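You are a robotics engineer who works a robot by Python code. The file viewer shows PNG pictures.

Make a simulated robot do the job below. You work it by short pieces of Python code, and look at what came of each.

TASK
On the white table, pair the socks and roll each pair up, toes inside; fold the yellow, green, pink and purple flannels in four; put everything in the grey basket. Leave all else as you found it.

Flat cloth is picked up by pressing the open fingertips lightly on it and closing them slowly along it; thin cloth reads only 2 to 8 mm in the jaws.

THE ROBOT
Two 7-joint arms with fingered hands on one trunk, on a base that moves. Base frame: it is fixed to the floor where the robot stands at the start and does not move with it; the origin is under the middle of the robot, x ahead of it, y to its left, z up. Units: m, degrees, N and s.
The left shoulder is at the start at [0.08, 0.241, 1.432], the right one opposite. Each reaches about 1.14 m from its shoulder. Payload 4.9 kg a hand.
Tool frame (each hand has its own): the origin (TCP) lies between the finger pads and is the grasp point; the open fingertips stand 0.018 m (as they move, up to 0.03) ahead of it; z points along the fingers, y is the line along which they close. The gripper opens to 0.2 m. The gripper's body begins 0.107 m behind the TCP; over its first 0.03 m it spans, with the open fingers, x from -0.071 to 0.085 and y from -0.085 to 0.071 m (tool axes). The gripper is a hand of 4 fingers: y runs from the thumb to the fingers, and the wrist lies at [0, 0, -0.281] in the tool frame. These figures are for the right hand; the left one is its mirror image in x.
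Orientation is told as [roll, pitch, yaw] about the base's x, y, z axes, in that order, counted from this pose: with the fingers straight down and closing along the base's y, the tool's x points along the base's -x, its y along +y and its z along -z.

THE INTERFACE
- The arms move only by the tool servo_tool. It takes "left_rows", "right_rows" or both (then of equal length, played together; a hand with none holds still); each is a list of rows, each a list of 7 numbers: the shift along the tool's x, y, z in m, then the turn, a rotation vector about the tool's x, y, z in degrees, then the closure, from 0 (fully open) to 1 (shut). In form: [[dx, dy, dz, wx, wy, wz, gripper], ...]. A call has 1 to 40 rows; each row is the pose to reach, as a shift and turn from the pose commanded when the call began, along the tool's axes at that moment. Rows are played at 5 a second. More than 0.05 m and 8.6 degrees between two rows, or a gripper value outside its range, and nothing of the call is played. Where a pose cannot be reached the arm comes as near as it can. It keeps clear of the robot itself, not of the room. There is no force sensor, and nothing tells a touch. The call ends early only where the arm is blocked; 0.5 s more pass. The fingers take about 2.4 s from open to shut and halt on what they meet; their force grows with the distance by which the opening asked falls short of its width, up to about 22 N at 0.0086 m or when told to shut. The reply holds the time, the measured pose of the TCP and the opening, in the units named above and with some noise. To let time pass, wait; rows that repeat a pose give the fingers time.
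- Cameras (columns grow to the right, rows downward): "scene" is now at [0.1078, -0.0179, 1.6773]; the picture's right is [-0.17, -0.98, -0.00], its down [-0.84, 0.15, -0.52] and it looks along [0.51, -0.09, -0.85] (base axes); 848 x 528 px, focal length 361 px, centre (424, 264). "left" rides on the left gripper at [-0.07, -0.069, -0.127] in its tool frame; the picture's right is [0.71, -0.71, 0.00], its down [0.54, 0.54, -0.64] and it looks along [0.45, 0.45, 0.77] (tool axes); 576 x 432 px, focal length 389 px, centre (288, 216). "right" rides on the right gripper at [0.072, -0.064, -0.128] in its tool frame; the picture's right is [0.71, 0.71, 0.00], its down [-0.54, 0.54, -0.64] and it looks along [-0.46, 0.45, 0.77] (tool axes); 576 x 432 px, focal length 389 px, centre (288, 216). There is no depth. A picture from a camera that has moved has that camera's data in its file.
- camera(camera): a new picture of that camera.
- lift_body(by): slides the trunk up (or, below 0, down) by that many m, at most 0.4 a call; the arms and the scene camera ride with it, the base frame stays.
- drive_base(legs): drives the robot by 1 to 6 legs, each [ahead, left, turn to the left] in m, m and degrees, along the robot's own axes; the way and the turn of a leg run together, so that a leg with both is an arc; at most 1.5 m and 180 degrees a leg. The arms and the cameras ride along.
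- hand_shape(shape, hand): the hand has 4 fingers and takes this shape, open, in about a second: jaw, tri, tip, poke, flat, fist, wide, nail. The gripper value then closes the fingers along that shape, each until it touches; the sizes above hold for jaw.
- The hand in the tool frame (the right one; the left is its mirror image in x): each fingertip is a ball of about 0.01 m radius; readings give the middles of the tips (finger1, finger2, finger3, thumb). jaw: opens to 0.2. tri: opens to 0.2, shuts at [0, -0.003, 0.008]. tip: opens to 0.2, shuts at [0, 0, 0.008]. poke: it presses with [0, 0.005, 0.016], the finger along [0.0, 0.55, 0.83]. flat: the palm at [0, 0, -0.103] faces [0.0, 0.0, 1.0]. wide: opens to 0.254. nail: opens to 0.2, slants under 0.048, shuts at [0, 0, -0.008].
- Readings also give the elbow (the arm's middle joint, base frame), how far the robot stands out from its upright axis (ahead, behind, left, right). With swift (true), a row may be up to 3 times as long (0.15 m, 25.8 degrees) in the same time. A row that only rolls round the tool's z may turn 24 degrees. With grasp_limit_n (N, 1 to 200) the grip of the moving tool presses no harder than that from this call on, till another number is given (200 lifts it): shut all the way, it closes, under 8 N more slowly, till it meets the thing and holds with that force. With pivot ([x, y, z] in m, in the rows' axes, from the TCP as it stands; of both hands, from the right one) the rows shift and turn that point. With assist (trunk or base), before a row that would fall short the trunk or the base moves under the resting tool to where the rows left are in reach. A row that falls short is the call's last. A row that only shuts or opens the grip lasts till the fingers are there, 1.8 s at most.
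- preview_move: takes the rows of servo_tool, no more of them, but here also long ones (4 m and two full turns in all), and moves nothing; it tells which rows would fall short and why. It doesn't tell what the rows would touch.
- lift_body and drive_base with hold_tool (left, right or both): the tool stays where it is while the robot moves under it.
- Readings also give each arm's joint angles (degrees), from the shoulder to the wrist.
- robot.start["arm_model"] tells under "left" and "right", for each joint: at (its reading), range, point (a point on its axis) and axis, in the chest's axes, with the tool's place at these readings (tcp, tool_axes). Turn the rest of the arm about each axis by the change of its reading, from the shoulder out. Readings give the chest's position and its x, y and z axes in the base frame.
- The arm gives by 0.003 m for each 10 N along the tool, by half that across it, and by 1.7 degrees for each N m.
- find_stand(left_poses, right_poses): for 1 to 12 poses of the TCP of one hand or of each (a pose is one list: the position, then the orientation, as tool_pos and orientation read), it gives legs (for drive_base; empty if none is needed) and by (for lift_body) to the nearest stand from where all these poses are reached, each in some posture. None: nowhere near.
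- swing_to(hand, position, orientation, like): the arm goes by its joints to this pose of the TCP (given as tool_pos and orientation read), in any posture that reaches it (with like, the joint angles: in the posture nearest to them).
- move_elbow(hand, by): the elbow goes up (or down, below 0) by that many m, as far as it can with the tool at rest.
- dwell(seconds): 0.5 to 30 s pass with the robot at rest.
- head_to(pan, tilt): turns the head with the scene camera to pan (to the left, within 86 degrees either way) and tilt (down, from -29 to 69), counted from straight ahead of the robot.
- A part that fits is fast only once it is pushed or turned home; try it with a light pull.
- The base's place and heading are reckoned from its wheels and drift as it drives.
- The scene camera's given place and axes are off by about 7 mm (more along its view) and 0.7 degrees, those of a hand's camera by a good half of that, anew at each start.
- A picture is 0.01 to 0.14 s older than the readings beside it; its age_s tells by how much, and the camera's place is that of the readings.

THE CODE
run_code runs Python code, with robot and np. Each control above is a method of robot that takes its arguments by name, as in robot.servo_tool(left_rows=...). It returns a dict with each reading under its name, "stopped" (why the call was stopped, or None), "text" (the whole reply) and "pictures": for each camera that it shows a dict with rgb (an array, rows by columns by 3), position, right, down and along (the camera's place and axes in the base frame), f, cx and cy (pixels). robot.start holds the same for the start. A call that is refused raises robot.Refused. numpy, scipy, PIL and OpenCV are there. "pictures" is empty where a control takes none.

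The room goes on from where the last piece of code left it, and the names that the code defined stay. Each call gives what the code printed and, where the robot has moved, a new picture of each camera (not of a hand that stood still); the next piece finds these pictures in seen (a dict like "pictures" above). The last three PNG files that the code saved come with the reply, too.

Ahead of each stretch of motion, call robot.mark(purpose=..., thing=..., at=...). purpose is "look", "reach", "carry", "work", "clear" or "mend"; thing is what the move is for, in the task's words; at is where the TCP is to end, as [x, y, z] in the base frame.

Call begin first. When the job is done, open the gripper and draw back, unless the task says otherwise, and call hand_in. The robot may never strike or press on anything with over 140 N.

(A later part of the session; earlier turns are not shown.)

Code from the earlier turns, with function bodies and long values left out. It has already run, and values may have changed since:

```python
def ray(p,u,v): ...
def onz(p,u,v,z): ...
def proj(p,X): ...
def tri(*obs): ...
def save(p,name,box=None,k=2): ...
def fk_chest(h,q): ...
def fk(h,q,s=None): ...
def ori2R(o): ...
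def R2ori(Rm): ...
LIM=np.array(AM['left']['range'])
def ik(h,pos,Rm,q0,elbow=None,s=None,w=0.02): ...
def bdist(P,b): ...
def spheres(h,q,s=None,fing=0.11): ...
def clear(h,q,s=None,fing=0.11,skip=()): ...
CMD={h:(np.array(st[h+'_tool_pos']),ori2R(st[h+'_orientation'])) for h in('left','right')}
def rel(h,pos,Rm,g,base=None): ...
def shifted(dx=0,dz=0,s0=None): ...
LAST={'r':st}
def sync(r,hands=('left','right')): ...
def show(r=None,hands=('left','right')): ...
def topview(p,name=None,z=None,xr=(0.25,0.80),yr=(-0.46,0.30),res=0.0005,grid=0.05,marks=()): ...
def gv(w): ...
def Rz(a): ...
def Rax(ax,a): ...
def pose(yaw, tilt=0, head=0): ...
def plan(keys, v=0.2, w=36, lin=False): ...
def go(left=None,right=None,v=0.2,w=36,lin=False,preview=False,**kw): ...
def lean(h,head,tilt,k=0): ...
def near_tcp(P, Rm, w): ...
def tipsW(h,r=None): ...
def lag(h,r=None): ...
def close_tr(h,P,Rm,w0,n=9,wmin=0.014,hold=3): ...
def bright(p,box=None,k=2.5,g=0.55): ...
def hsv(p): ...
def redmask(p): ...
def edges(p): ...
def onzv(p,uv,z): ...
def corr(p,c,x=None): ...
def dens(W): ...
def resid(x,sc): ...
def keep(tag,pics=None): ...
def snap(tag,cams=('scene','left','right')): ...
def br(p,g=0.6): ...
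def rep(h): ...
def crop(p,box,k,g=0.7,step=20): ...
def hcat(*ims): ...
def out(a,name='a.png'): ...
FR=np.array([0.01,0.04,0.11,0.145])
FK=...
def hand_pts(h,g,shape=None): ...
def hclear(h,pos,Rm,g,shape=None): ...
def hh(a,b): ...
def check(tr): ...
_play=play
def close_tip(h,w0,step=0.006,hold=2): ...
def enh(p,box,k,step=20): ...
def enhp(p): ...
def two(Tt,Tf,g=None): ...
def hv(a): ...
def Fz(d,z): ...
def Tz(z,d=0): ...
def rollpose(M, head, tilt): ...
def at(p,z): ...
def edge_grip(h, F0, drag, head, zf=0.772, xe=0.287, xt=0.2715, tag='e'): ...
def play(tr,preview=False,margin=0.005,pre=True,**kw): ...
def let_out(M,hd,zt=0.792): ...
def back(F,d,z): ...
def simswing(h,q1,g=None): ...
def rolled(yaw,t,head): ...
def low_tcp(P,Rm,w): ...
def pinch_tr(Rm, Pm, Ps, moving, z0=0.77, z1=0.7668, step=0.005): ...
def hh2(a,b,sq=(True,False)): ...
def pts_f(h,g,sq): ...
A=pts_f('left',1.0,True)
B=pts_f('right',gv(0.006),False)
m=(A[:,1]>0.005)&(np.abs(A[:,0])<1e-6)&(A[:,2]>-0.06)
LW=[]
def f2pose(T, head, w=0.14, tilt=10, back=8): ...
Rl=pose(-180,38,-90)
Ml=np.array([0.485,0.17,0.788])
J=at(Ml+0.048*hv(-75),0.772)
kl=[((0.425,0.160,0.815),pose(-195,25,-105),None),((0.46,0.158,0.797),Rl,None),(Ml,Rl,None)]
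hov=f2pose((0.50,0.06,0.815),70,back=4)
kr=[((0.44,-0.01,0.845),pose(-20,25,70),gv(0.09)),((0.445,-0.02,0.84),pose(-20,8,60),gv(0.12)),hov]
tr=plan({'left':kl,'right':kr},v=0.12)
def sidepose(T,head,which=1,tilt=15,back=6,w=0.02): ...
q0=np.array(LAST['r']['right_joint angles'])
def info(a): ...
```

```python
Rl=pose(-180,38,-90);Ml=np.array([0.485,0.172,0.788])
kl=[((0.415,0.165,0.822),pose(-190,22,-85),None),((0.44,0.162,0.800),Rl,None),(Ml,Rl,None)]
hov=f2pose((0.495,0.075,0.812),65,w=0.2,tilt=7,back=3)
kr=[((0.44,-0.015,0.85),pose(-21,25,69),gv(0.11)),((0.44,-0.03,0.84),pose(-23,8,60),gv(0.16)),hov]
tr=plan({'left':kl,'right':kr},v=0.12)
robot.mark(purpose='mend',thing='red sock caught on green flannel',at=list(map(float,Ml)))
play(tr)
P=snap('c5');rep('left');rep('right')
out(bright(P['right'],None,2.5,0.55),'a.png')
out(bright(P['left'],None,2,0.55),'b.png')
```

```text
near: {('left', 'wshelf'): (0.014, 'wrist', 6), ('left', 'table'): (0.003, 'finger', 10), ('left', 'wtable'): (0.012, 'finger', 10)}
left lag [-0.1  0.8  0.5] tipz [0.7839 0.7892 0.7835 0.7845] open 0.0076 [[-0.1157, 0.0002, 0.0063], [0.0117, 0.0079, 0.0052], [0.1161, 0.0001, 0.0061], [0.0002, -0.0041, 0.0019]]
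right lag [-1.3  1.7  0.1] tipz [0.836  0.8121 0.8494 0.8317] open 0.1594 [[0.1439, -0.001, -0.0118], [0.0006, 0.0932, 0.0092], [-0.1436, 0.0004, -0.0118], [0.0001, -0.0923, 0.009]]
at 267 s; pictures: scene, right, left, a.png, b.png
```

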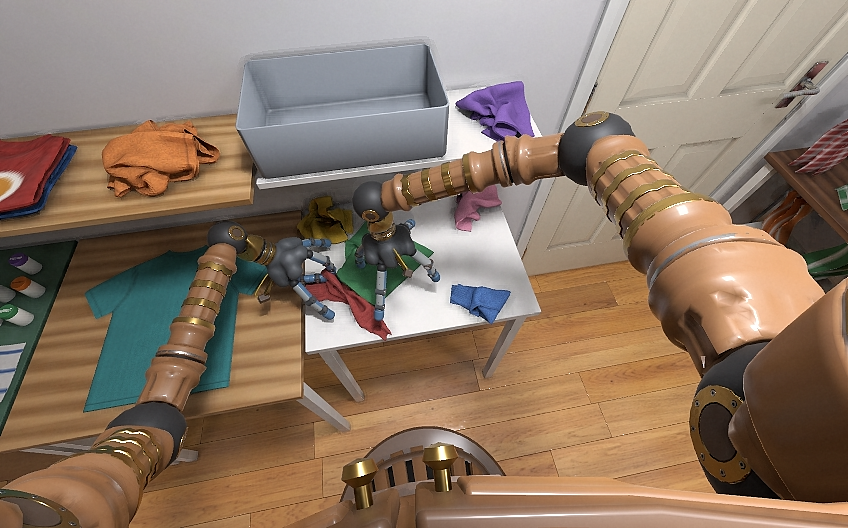

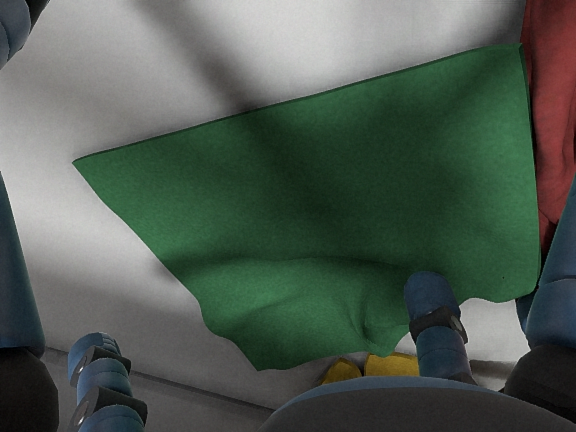

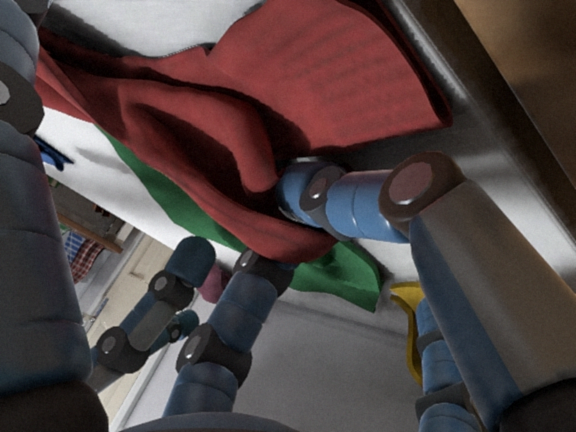

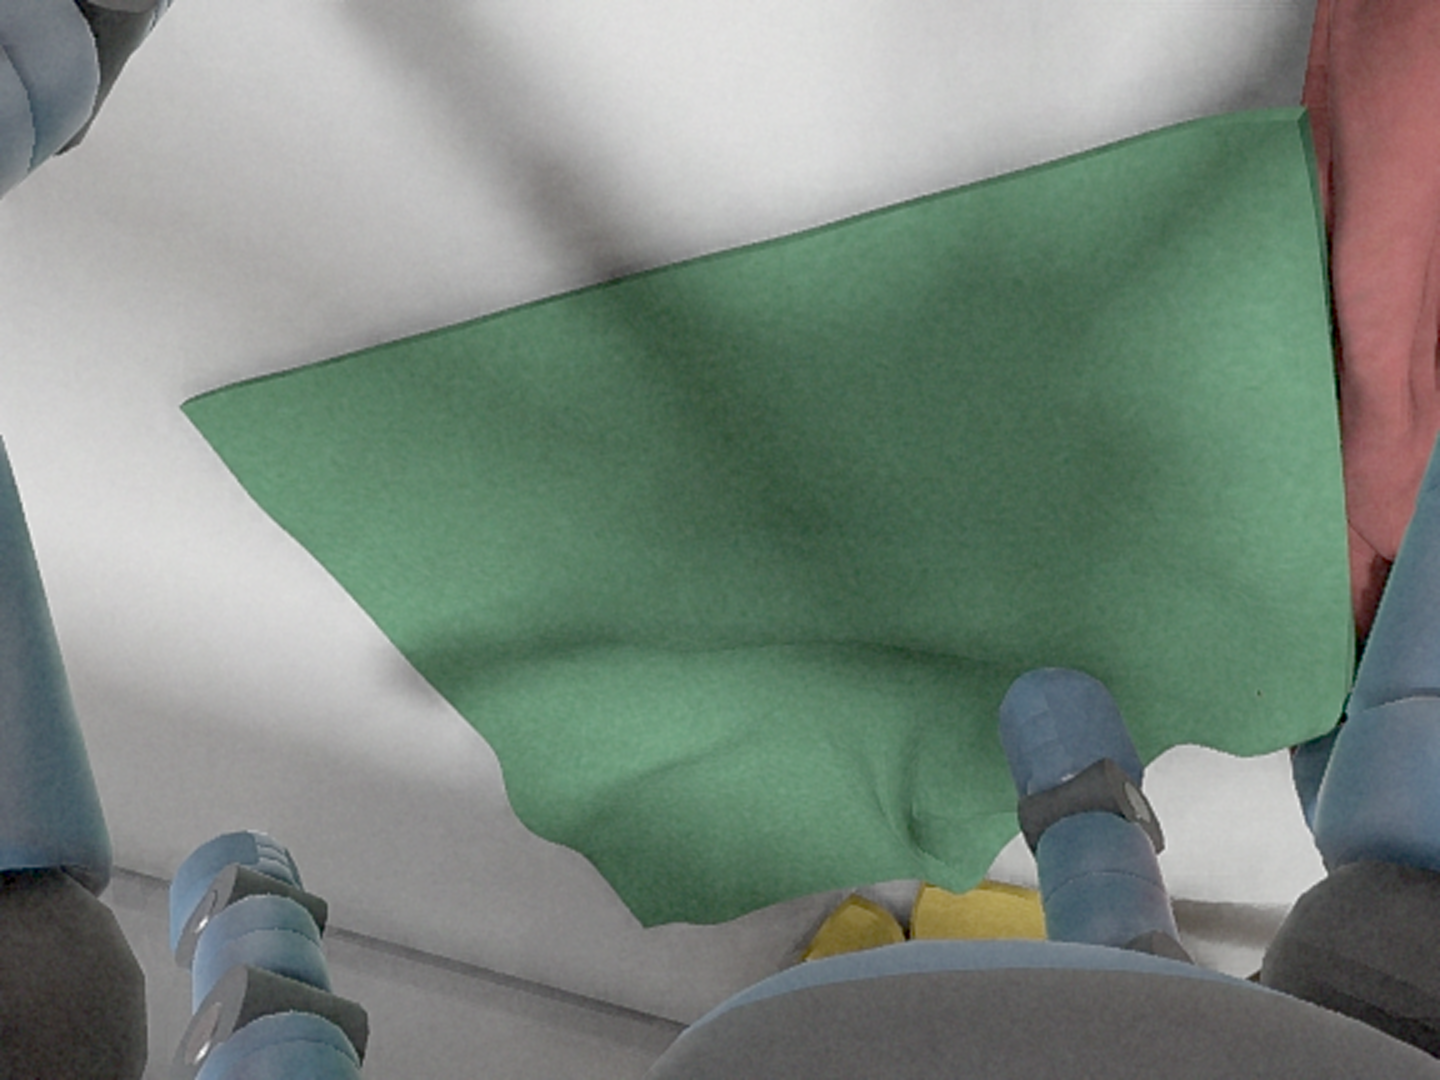

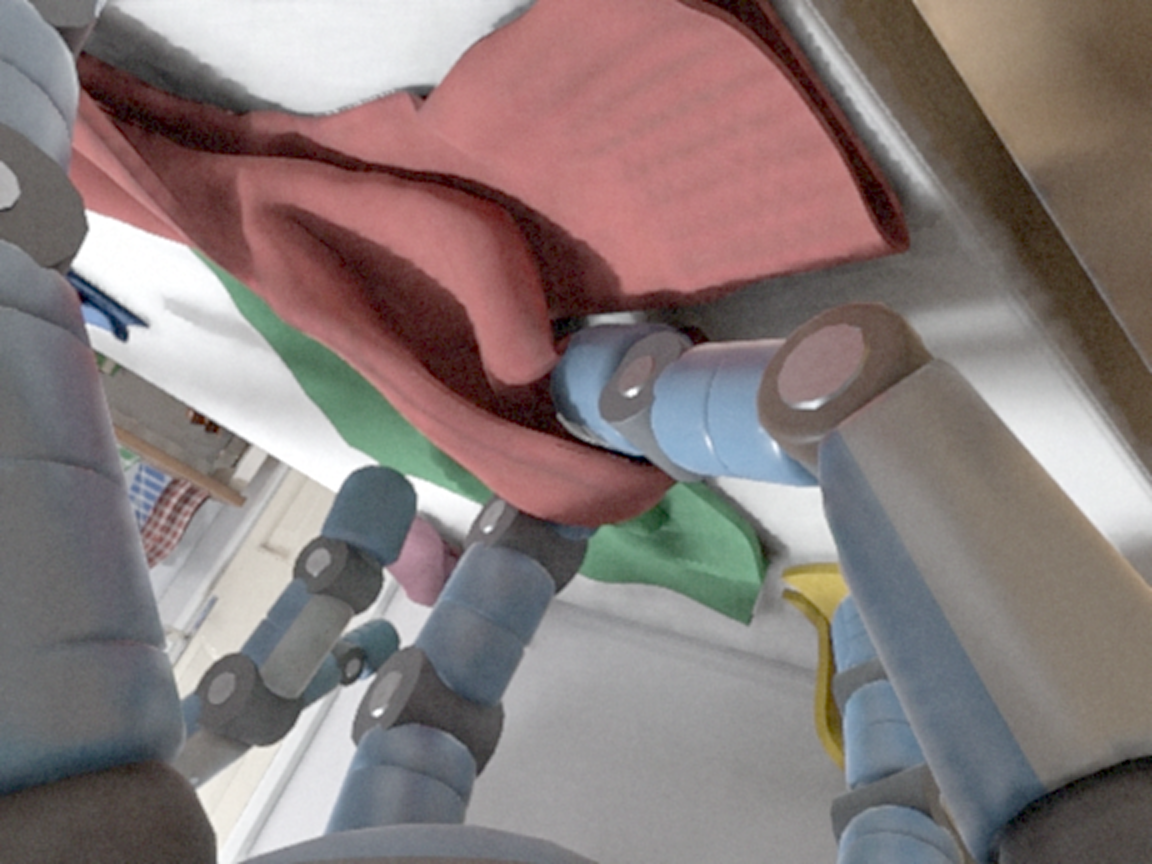

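```python
for z in (0.77,0.78,0.79): print(z,onz(P['right'],503.6,276.8,z).round(4),onz(P['right'],538,280,z).round(4),onz(P['right'],521,43,z).round(4))
r=robot.camera(camera='right');print(r.get('right_fingertips'),r.get('right_opening'),r.get('right_elbow'))
topview(P['right'],'a.png',z=0.775,xr=(0.35,0.7),yr=(-0.15,0.25),res=0.0004,marks=[tipsW('left')[1],tipsW('left')[3]])
topview(P['scene'],'b.png')
print(tipsW('left'),tipsW('right'))
```

```text
0.77 [0.4955 0.1426 0.77  ] [0.4885 0.1635 0.77  ] [0.3736 0.0546 0.77  ]
0.78 [0.4884 0.1331 0.78  ] [0.4817 0.1528 0.78  ] [0.3729 0.0496 0.78  ]
0.79 [0.4812 0.1236 0.79  ] [0.4749 0.1422 0.79  ] [0.3721 0.0447 0.79  ]
None None None
[[0.3692 0.169  0.7839]
 [0.4966 0.1634 0.7892]
 [0.601  0.1688 0.7835]
 [0.4851 0.1749 0.7845]] [[ 0.3163  0.04    0.836 ]
 [ 0.4861  0.0615  0.8121]
 [ 0.577  -0.0805  0.8494]
 [ 0.4074 -0.1053  0.8317]]
at 268 s; pictures: a.png, b.png
```

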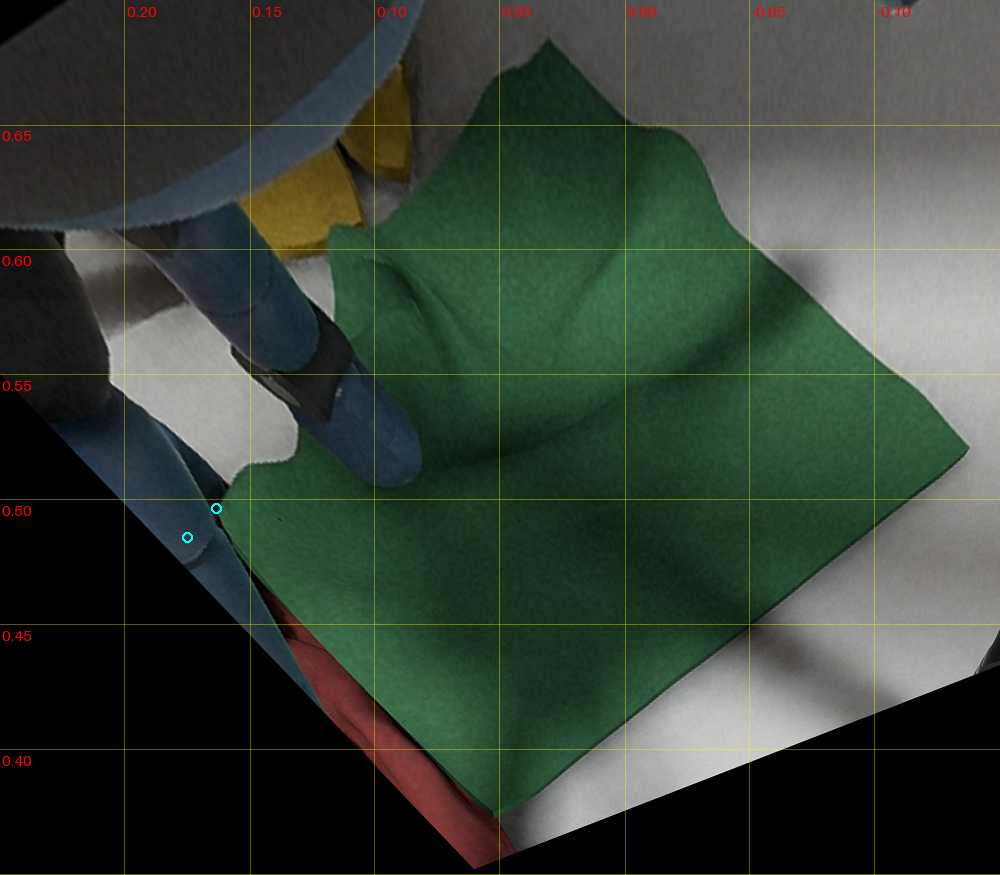

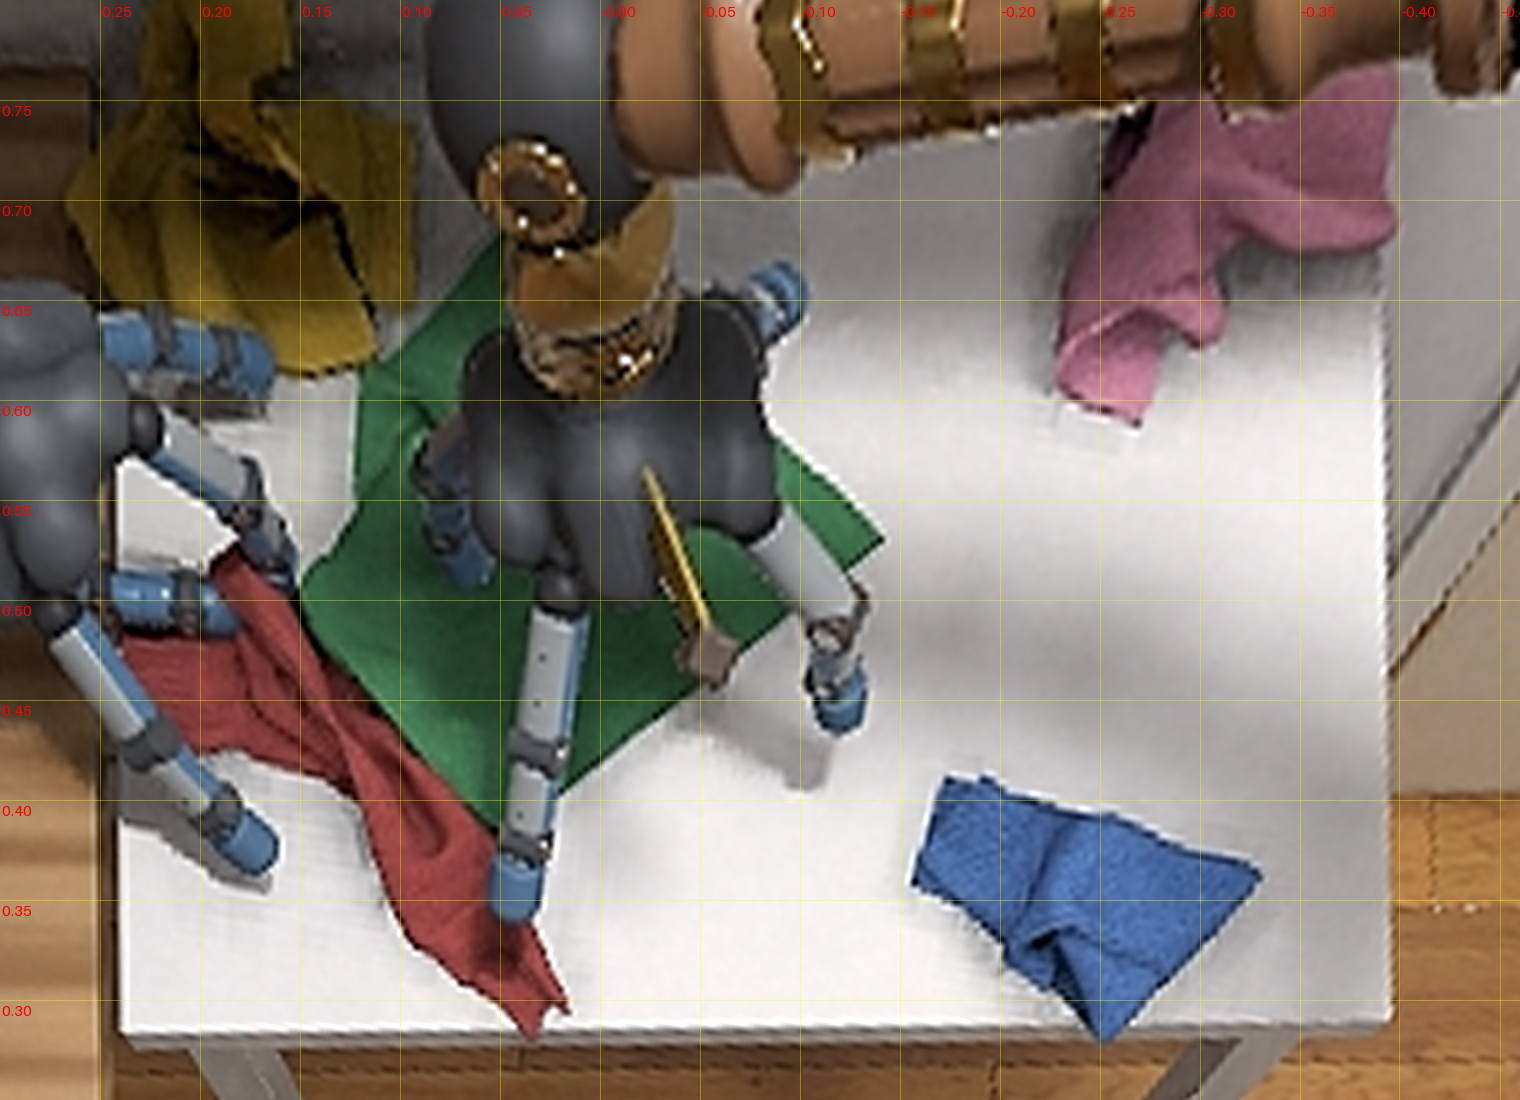

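```python
Ml=np.array([0.50,0.19,0.787])
hov=f2pose((0.498,0.112,0.803),65,w=0.2,tilt=7,back=3)
go(left=[(Ml,None,None,0.8)],right=[(*hov,0.8)])
P=snap('c6');rep('left');rep('right');print(tipsW('right'))
out(crop(P['right'],(356,180,576,360),6,0.5,20),'a.png')
topview(P['right'],'b.png',z=0.775,xr=(0.42,0.6),yr=(0.03,0.25),res=0.0002,marks=[tipsW('left')[1],tipsW('left')[3],tipsW('right')[1]])
```

```text
near: {('left', 'table'): (0.002, 'finger', 1), ('left', 'wtable'): (0.007, 'finger', 3)}
left lag [-0.2  1.  -0.3] tipz [0.782  0.7874 0.7817 0.7827] open 0.0076 [[-0.1157, 0.0002, 0.0063], [0.0117, 0.0079, 0.0052], [0.1161, 0.0001, 0.0061], [0.0002, -0.0041, 0.0019]]
right lag [-0.6  1.7 -0.5] tipz [0.8264 0.8022 0.8398 0.8252] open 0.1987 [[0.1439, -0.001, -0.0118], [0.0001, 0.11, 0.0078], [-0.1436, 0.0004, -0.0118], [0.0002, -0.1094, 0.0077]]
[[ 0.3199  0.0768  0.8264]
 [ 0.4972  0.1137  0.8022]
 [ 0.5808 -0.0433  0.8398]
 [ 0.4039 -0.0836  0.8252]]
at 270 s; pictures: scene, right, left, a.png, b.png
```

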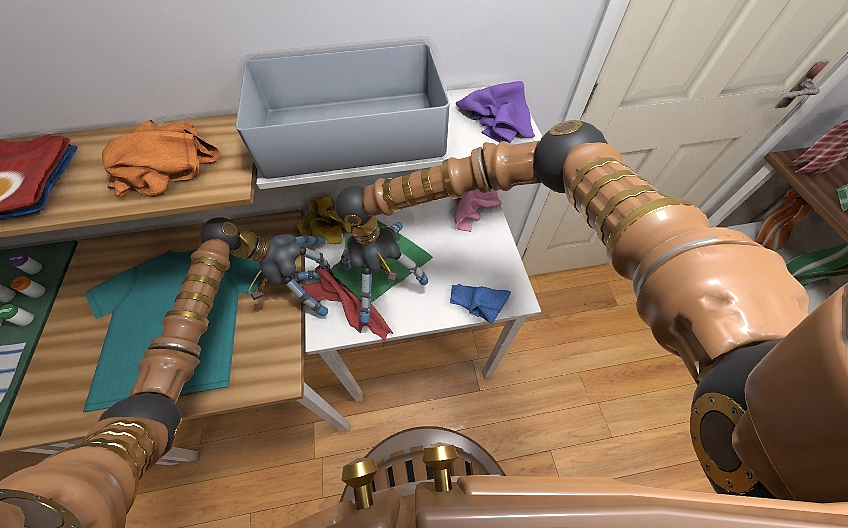

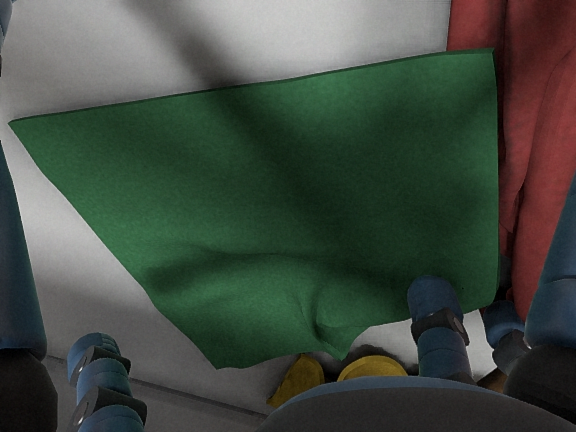

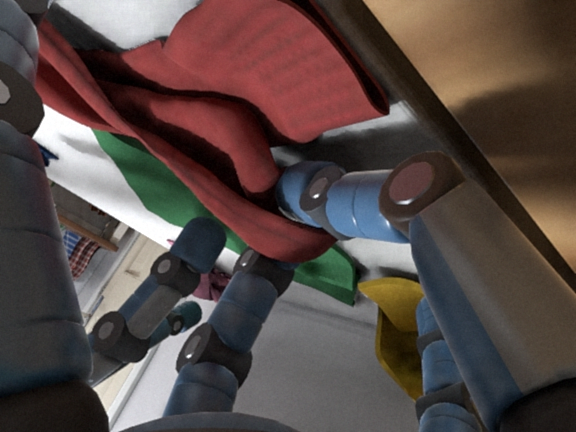

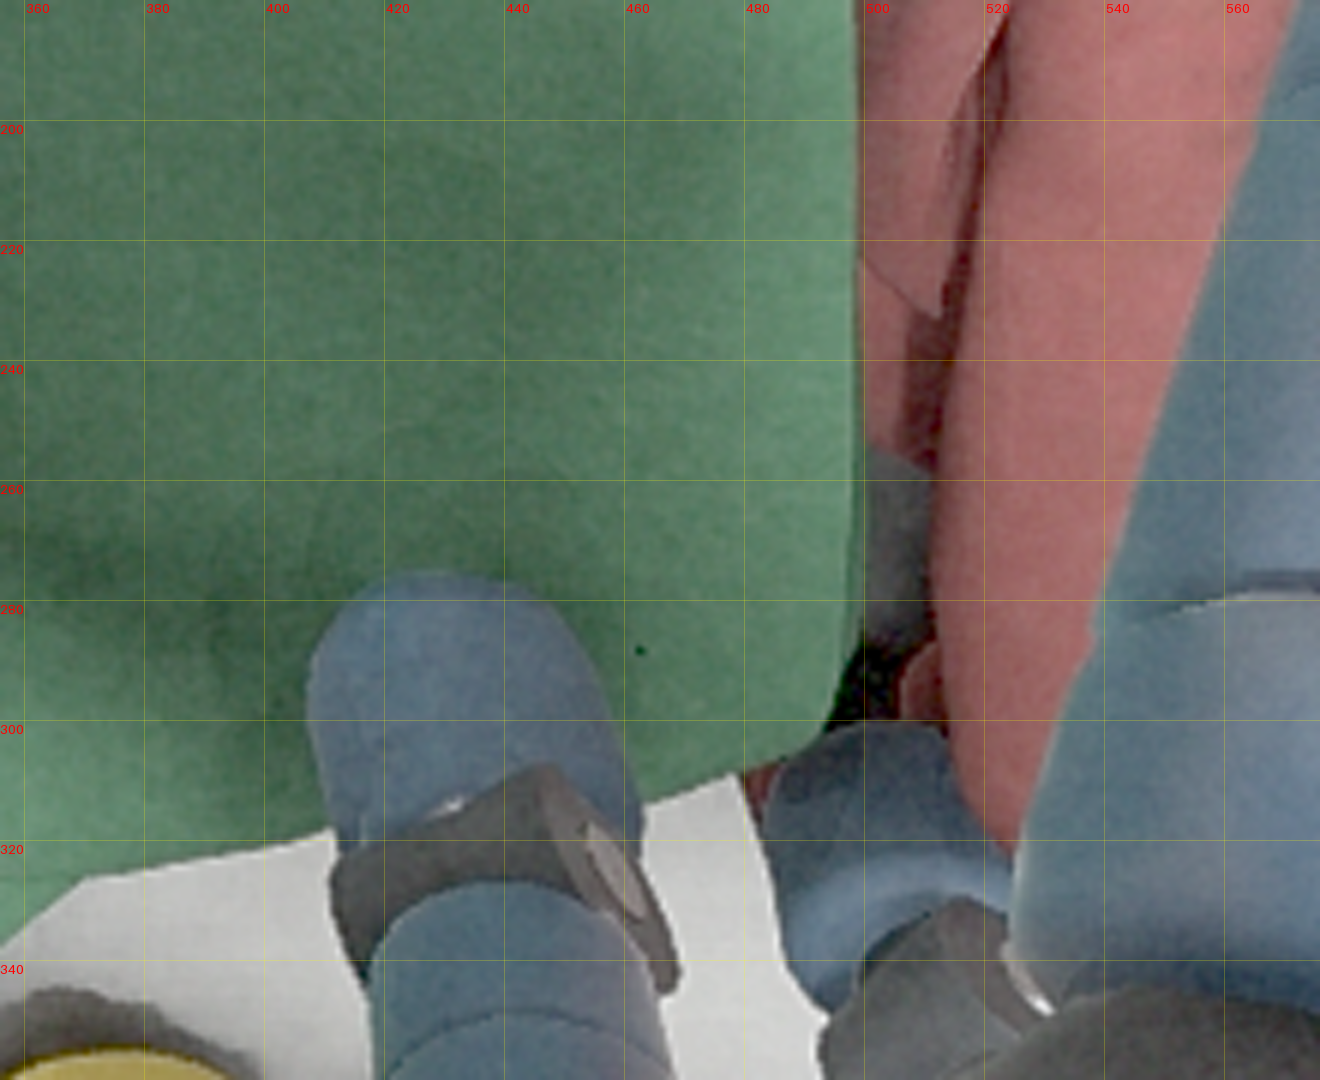

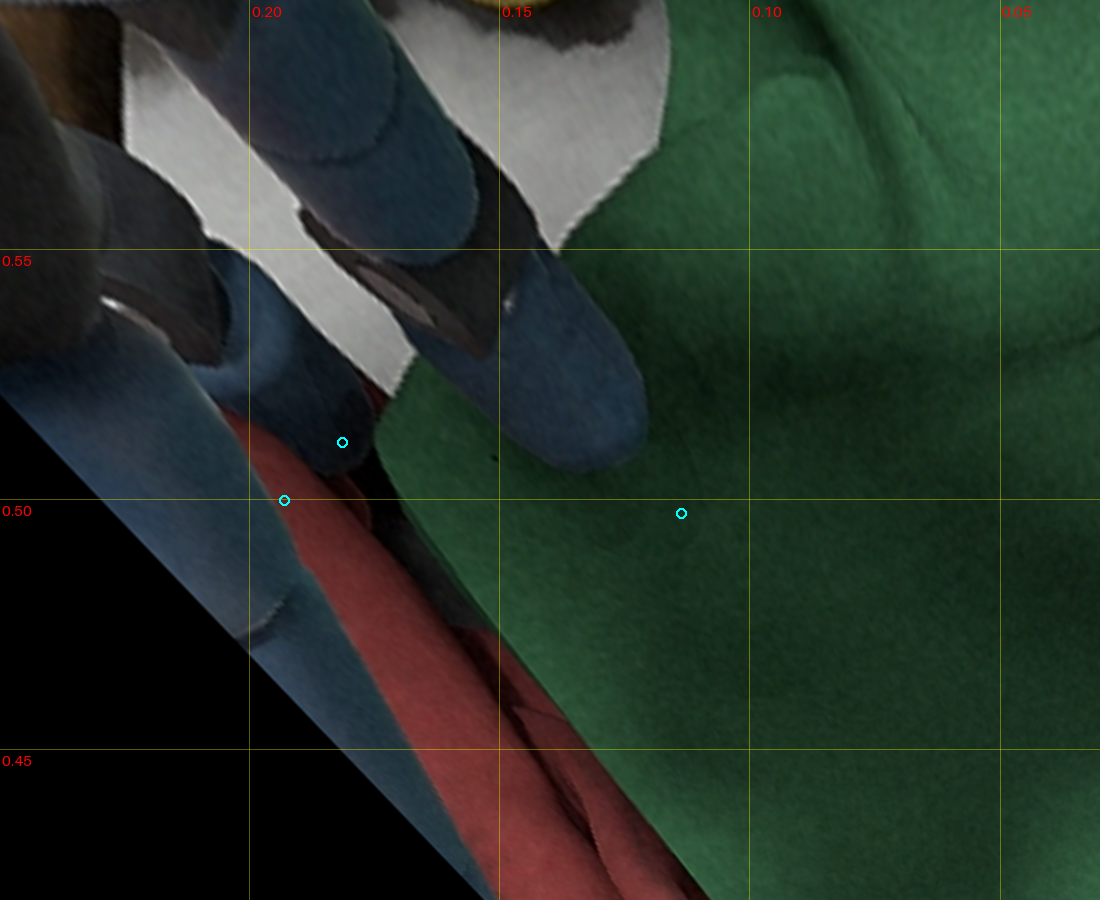

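```python
print([onz(P['right'],462.6,288.3,z).round(4) for z in (0.778,0.783,0.788)])
T=np.array([0.5025,0.1435,0.772])
a1=f2pose(at(T,0.798),65,w=0.2,tilt=5,back=3);a2=f2pose(T,65,w=0.2,tilt=5,back=3)
print(hh2((*CMD['left'],1.0),a1),hh2((*CMD['left'],1.0),a2))
tr=plan({'right':[(*a1,0.6),(*a2,0.8)]})
play(tr,margin=-0.004)
P=snap('c7',('right','left'));rep('left');rep('right');print(tipsW('right'),LAST['r']['right_orientation'],R2ori(CMD['right'][1]))
out(crop(P['right'],(356,180,576,360),6,0.5,20),'a.png')
```

```text
[array([0.5058, 0.1483, 0.778 ]), array([0.5017, 0.144 , 0.783 ]), array([0.4976, 0.1396, 0.788 ])]
(0.006, [0.0, 0.035, -0.02], [0.0, 0.105, -0.018]) (0.009, [0.0, 0.028, -0.012], [0.0, 0.102, -0.027])
near: {('right', 'table'): (-0.001, 'finger', 6), ('both', 'hands'): (0.006, '', 2)}
left lag [-0.6  0.6 -0.2] tipz [0.7821 0.7875 0.7818 0.7828] open 0.0076 [[-0.1157, 0.0002, 0.0063], [0.0117, 0.0079, 0.0052], [0.1161, 0.0001, 0.0061], [0.0002, -0.0041, 0.0019]]
right lag [-0.9  1.8  0.9] tipz [0.7925 0.775  0.807  0.786 ] open 0.1996 [[0.1439, -0.001, -0.0118], [-0.0003, 0.1111, 0.0072], [-0.1436, 0.0004, -0.0118], [0.0002, -0.1094, 0.0077]]
[[ 0.3234  0.1066  0.7925]
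 [ 0.5018  0.1467  0.775 ]
 [ 0.5849 -0.0122  0.807 ]
 [ 0.4088 -0.053   0.786 ]] [-3.0, -2.9, -24.7] [ -3.7312  -2.7187 -25.0301]
at 272 s; pictures: scene, right, a.png
```

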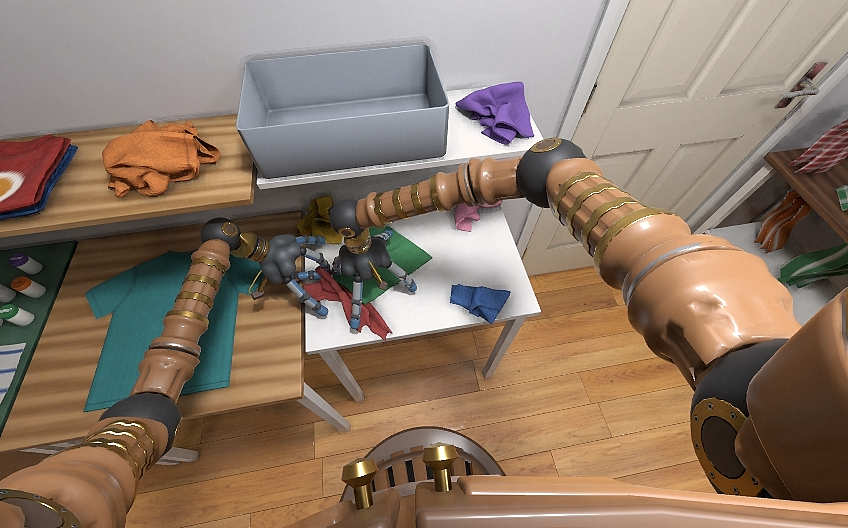

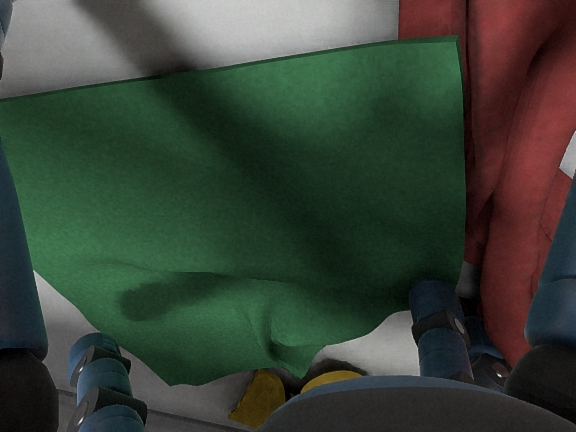

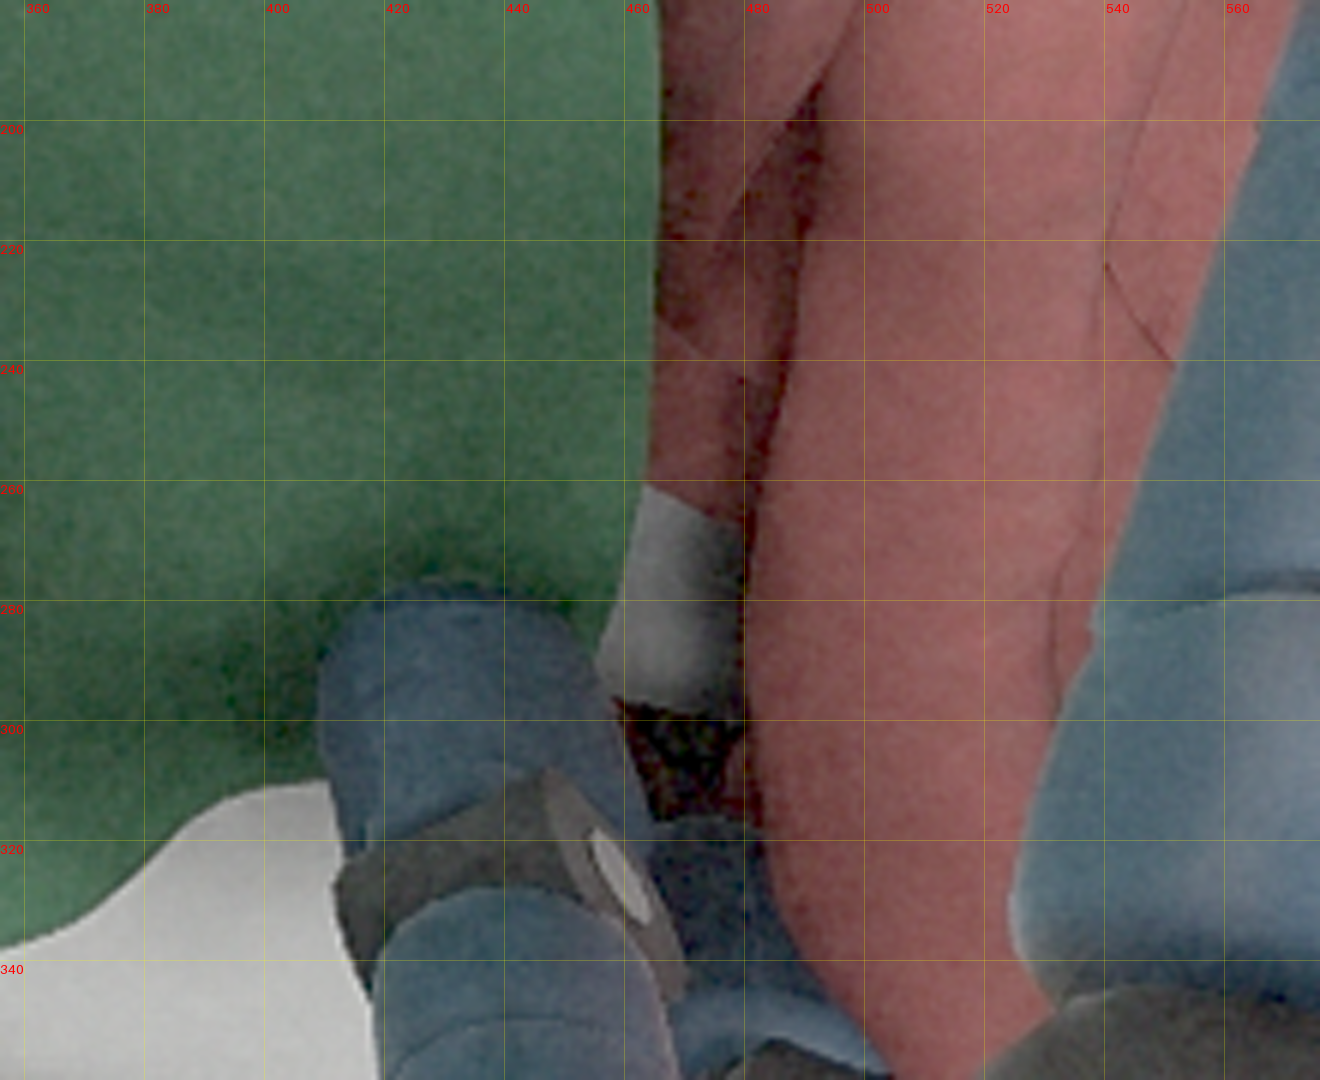

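```python
pr,Rr=CMD['right']
Rp=Rax([-np.sin(np.radians(65)),np.cos(np.radians(65)),0],3.0)@Rr
print('tip down by',((Rp-Rr)@np.array([0,0.11,0.008])).round(4))
pp=pr+np.array([-0.001,-0.002,-0.004])
pl=CMD['left'][0]
tr=plan({'right':[(pp,Rp,None,0.8),(pp,Rp,None,1.2)],'left':[(pl,None,None),(pl+np.array([-0.004,0.018,0.0]),None,None)]},lin=True)
play(tr,margin=-0.004)
P=snap('c8',('right','left'));rep('left');rep('right');print(tipsW('right'),LAST['r']['right_orientation'],R2ori(CMD['right'][1]))
out(crop(P['right'],(356,180,576,360),6,0.5,20),'a.png')
```

```text
tip down by [-0.0004 -0.0009 -0.0057]
near: {('right', 'table'): (-0.01, 'finger', 3), ('left', 'table'): (0.002, 'finger', 0), ('left', 'wtable'): (0.003, 'finger', 8), ('both', 'hands'): (0.009, '', 0)}
left lag [-0.7 -0.1 -0.3] tipz [0.7821 0.7874 0.7817 0.7827] open 0.0076 [[-0.1157, 0.0002, 0.0063], [0.0117, 0.0079, 0.0052], [0.1161, 0.0001, 0.0061], [0.0002, -0.0041, 0.0019]]
right lag [-0.   4.4  5.7] tipz [0.7936 0.7733 0.8075 0.7887] open 0.2 [[0.1439, -0.001, -0.0118], [0.0004, 0.1108, 0.0078], [-0.1436, 0.0004, -0.0118], [0.0002, -0.1094, 0.0077]]
[[ 0.3235  0.1076  0.7936]
 [ 0.5011  0.1469  0.7733]
 [ 0.5848 -0.0116  0.8075]
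 [ 0.4084 -0.0523  0.7887]] [-4.0, -2.8, -24.8] [ -6.7346  -2.7165 -24.8877]
at 275 s; pictures: scene, left, a.png
```

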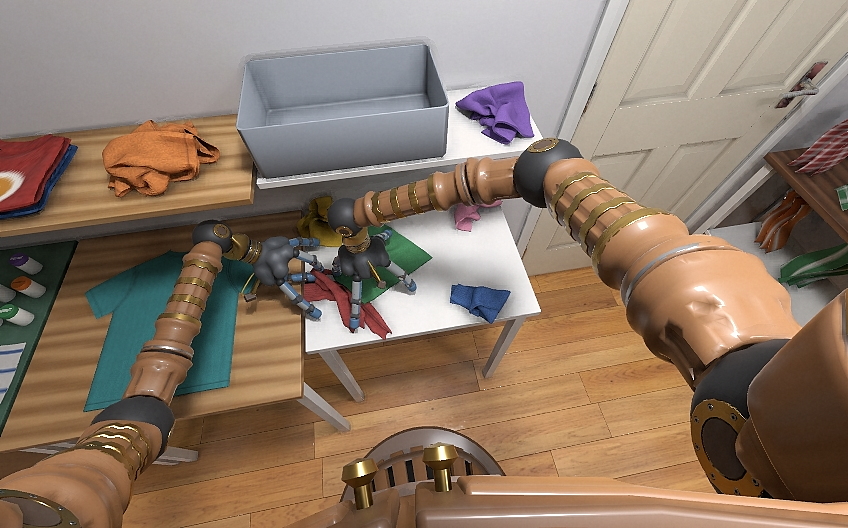

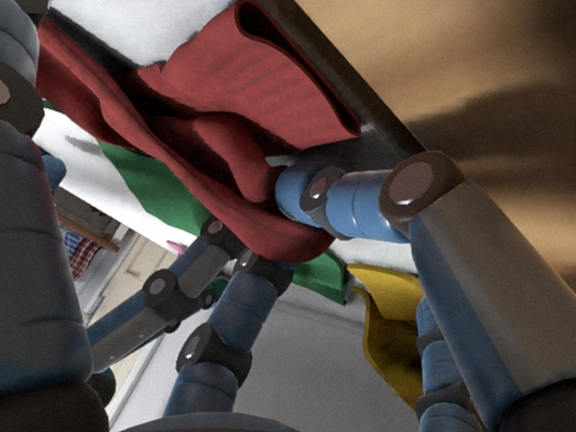

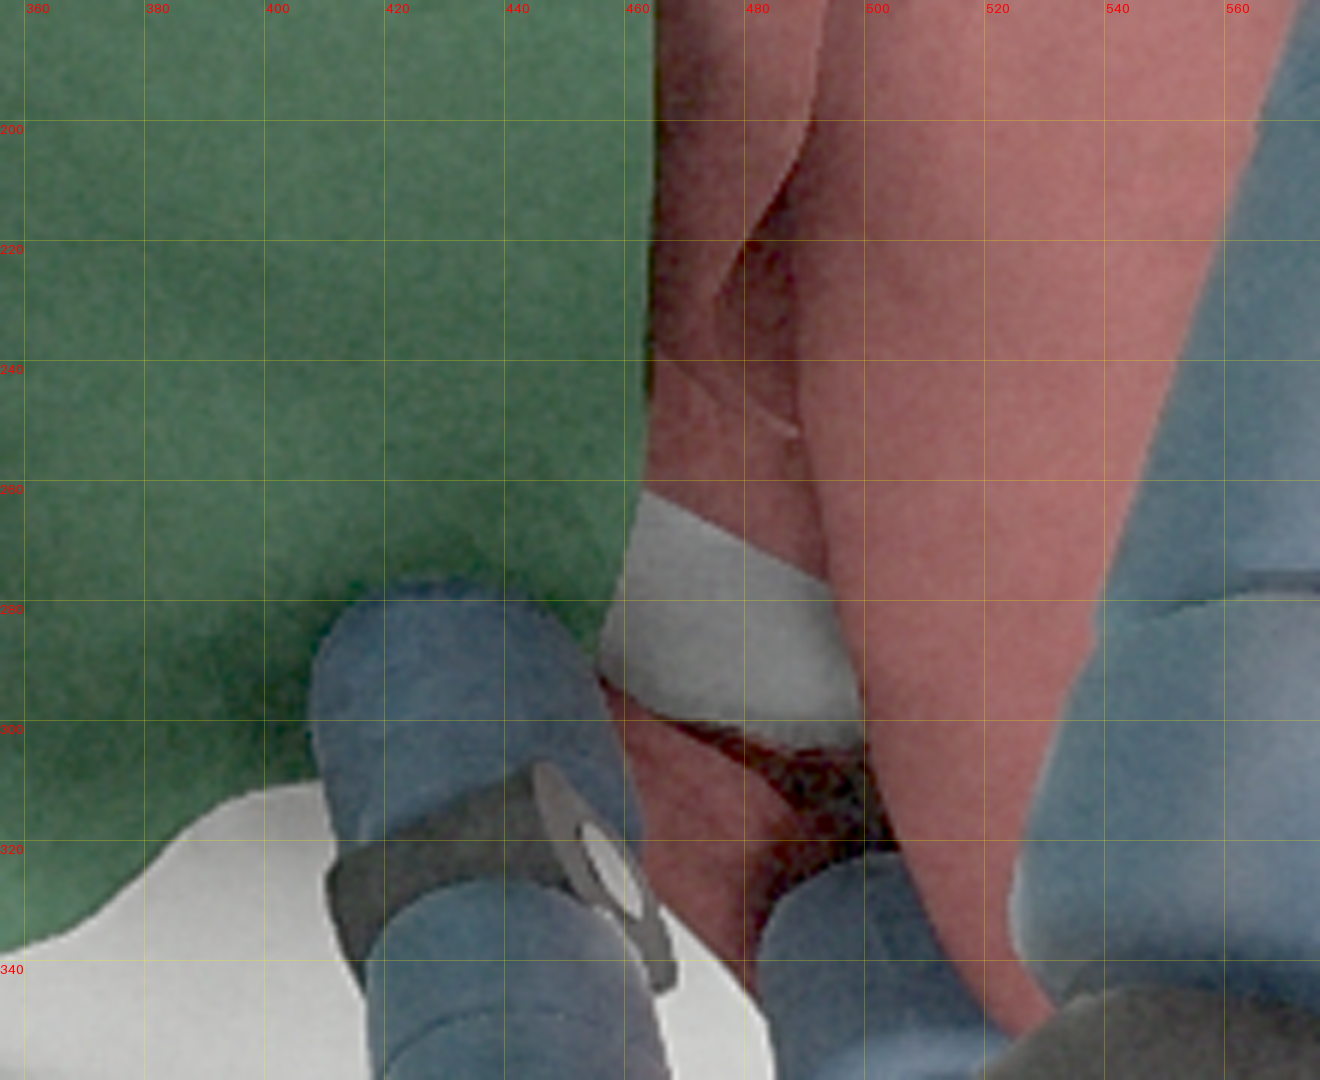

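```python
pl=CMD['left'][0]
go(left=[(pl+np.array([-0.003,0.02,0.004]),None,None,1.2)],margin=0.0)
P=snap('c9',('right','left'));rep('left');rep('right');print(tipsW('right'),LAST['r']['right_orientation'],R2ori(CMD['right'][1]))
out(crop(P['right'],(356,220,576,400),6,0.5,20),'a.png')
```

```text
near: {('left', 'wshelf'): (0.022, 'wrist', 4), ('left', 'table'): (0.003, 'finger', 0), ('left', 'wtable'): (0.002, 'finger', 2)}
left lag [-0.8 -2.5 -0.7] tipz [0.7857 0.791  0.7854 0.7863] open 0.0076 [[-0.1157, 0.0002, 0.0063], [0.0117, 0.0079, 0.0052], [0.1161, 0.0001, 0.0061], [0.0002, -0.0041, 0.0019]]
right lag [0.1 6.2 5.3] tipz [0.7934 0.7729 0.8069 0.7885] open 0.2 [[0.1439, -0.001, -0.0118], [0.0011, 0.1134, 0.0074], [-0.1436, 0.0004, -0.0118], [0.0002, -0.1094, 0.0077]]
[[ 0.3234  0.1089  0.7934]
 [ 0.5012  0.1515  0.7729]
 [ 0.5851 -0.0094  0.8069]
 [ 0.4089 -0.0506  0.7885]] [-4.1, -2.7, -24.6] [ -6.7346  -2.7165 -24.8877]
at 278 s; pictures: scene, left, a.png
```

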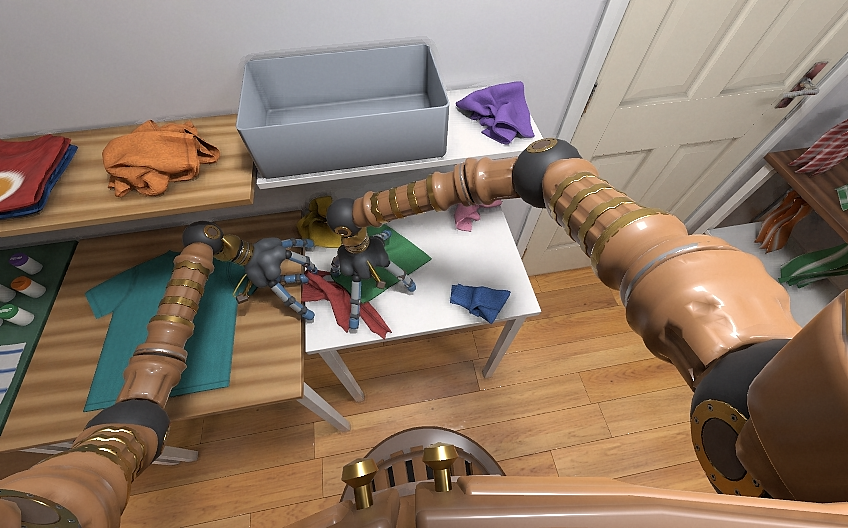

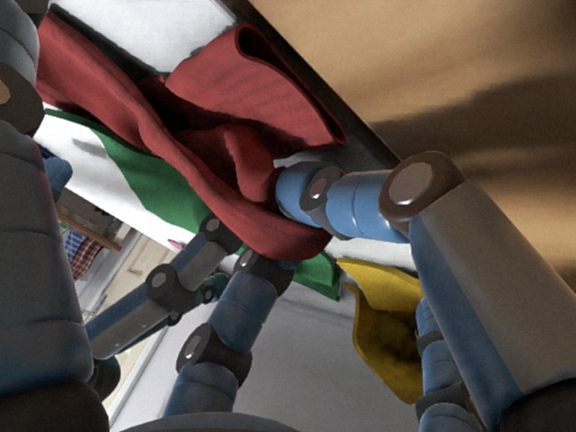

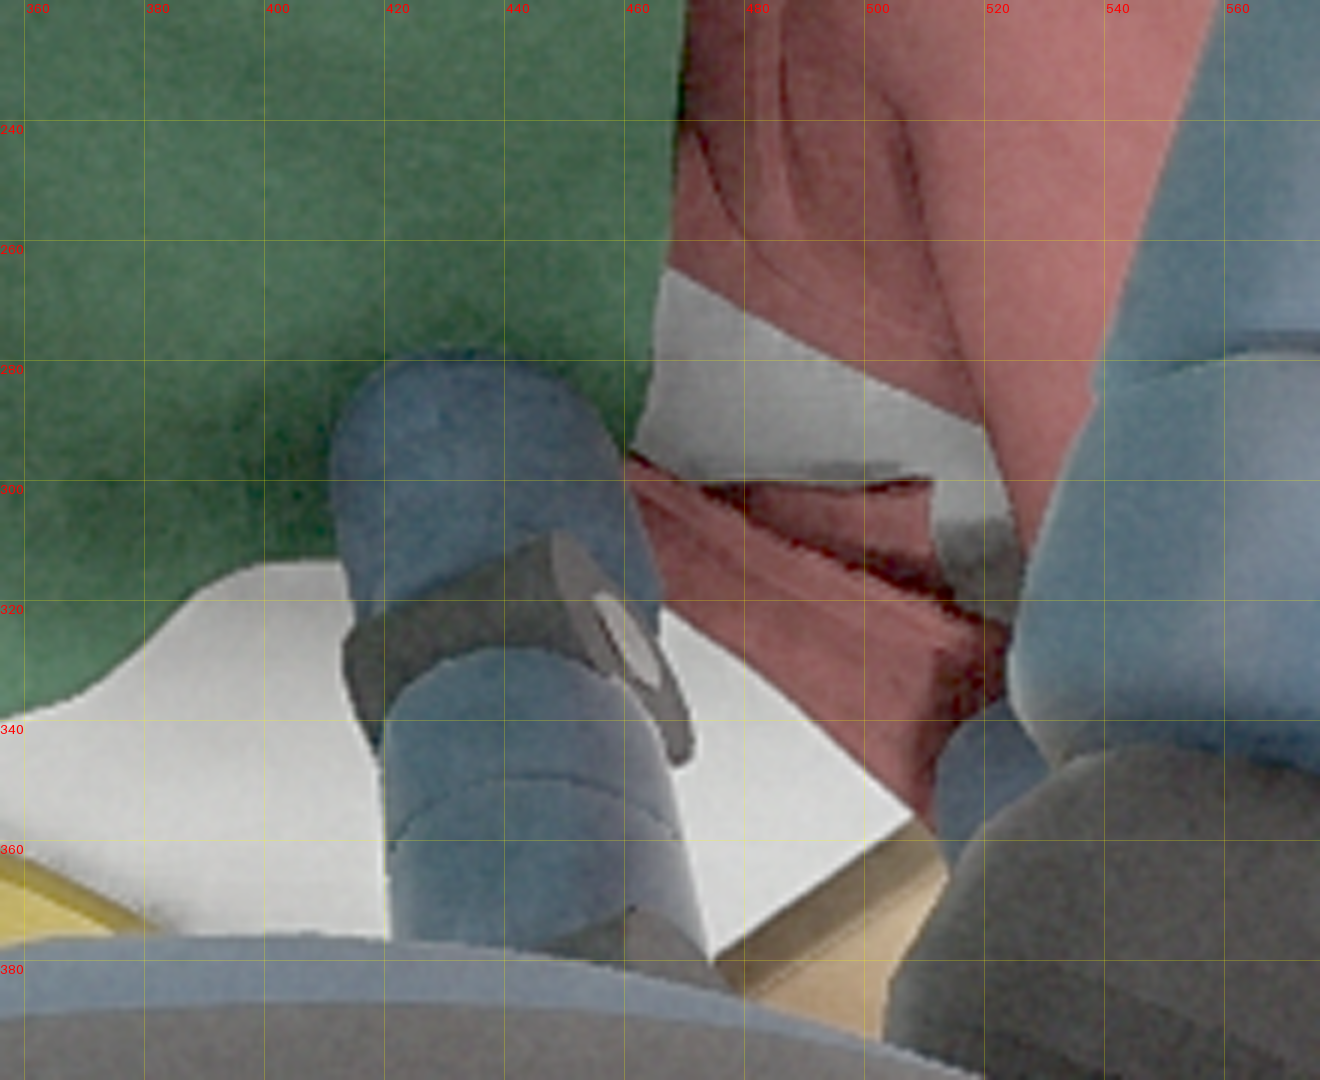

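```python
pr,Rr=CMD['right']
Rp=Rax([-np.sin(np.radians(65)),np.cos(np.radians(65)),0],1.5)@Rr
go(right=[(pr+np.array([0,-0.002,-0.002]),Rp,None,0.6),(pr+np.array([0.002,-0.022,-0.002]),Rp,None,1.4)],lin=True,pre=True) if False else None
tr=plan({'right':[(pr+np.array([0,-0.002,-0.002]),Rp,None,0.6),(pr+np.array([0.002,-0.022,-0.002]),Rp,None,1.4)]},lin=True)
print(check(tr));_play(tr)
P=snap('c10',('right','left'));rep('left');rep('right');print(tipsW('right'),LAST['r']['right_orientation'],R2ori(CMD['right'][1]))
out(crop(P['right'],(356,220,576,400),6,0.5,20),'a.png')
```

```text
{('right', 'table'): (-0.015, 'finger', 2)}
OFF right 0.013 4.0
!! time: 280.8
left_tool_pos: [0.4921, 0.2251, 0.7905]
left_orientation: [38.1, -0.1, 179.6]
left_opening: 0.0073
left_shape: tip
left_fingertips: [[-0.1157, 0.0002, 0.0063], [0.0117, 0.0085, 0.0049], [0.1161, 0.0001, 0.0061], [0.0003, -0.0031, 0.0017]]
left_joint angles: [56.8, 32.2, -68.5, 75.2, 67.6, -84.3, -85.5]
left_elbow: [0.079, 0.43, 1.062]
right_tool_pos: [0.4559, 0.0317, 0.7882]
right_orientation: [-4.5, -2.6, -23.6]
right_opening: 0.2
right_shape: tip
right_fingertips: [[0.1439, -0.001, -0.0118], [0.0016, 0.1125, 0.0069], [-0.1436, 0.0004, -0.0118], [0.0002, -0.1094, 0.0077]]
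right_joint angles: [12.2, 69.3, -113.3, 79.5, 69.7, -69.3, 10.3]
right_elbow: [0.32, -0.291, 1.259]
right joints allow a turn about the tool's z of: [190.0, -180.0]
trunk travel left (down, up): [-0.45, 0.39]
robot x, y, heading: [-0.172, -0.0016, -0.1]
stands out: [0.79, 0.3, 0.51, 0.37]
chest position: [-0.1655, 0.0016, 1.4322]
chest axes: [[1.0, -0.0002, -0.0037], [0.0002, 1.0, -0.0013], [0.0037, 0.0013, 1.0]]
head pan, tilt: [-10.0, 58.4]
Traceback (most recent call last):
  File "code120", line 5, in <module>
    print(check(tr));_play(tr)
                     ~~~~~^^^^
  File "code10", line 58, in play
    print('!!',r['text']);sync(r,hands=tuple(tr));raise RuntimeError('move did not end as planned')
                                                  ^^^^^^^^^^^^^^^^^^^^^^^^^^^^^^^^^^^^^^^^^^^^^^^^^
RuntimeError: move did not end as planned
at 281 s; pictures: scene, right
```

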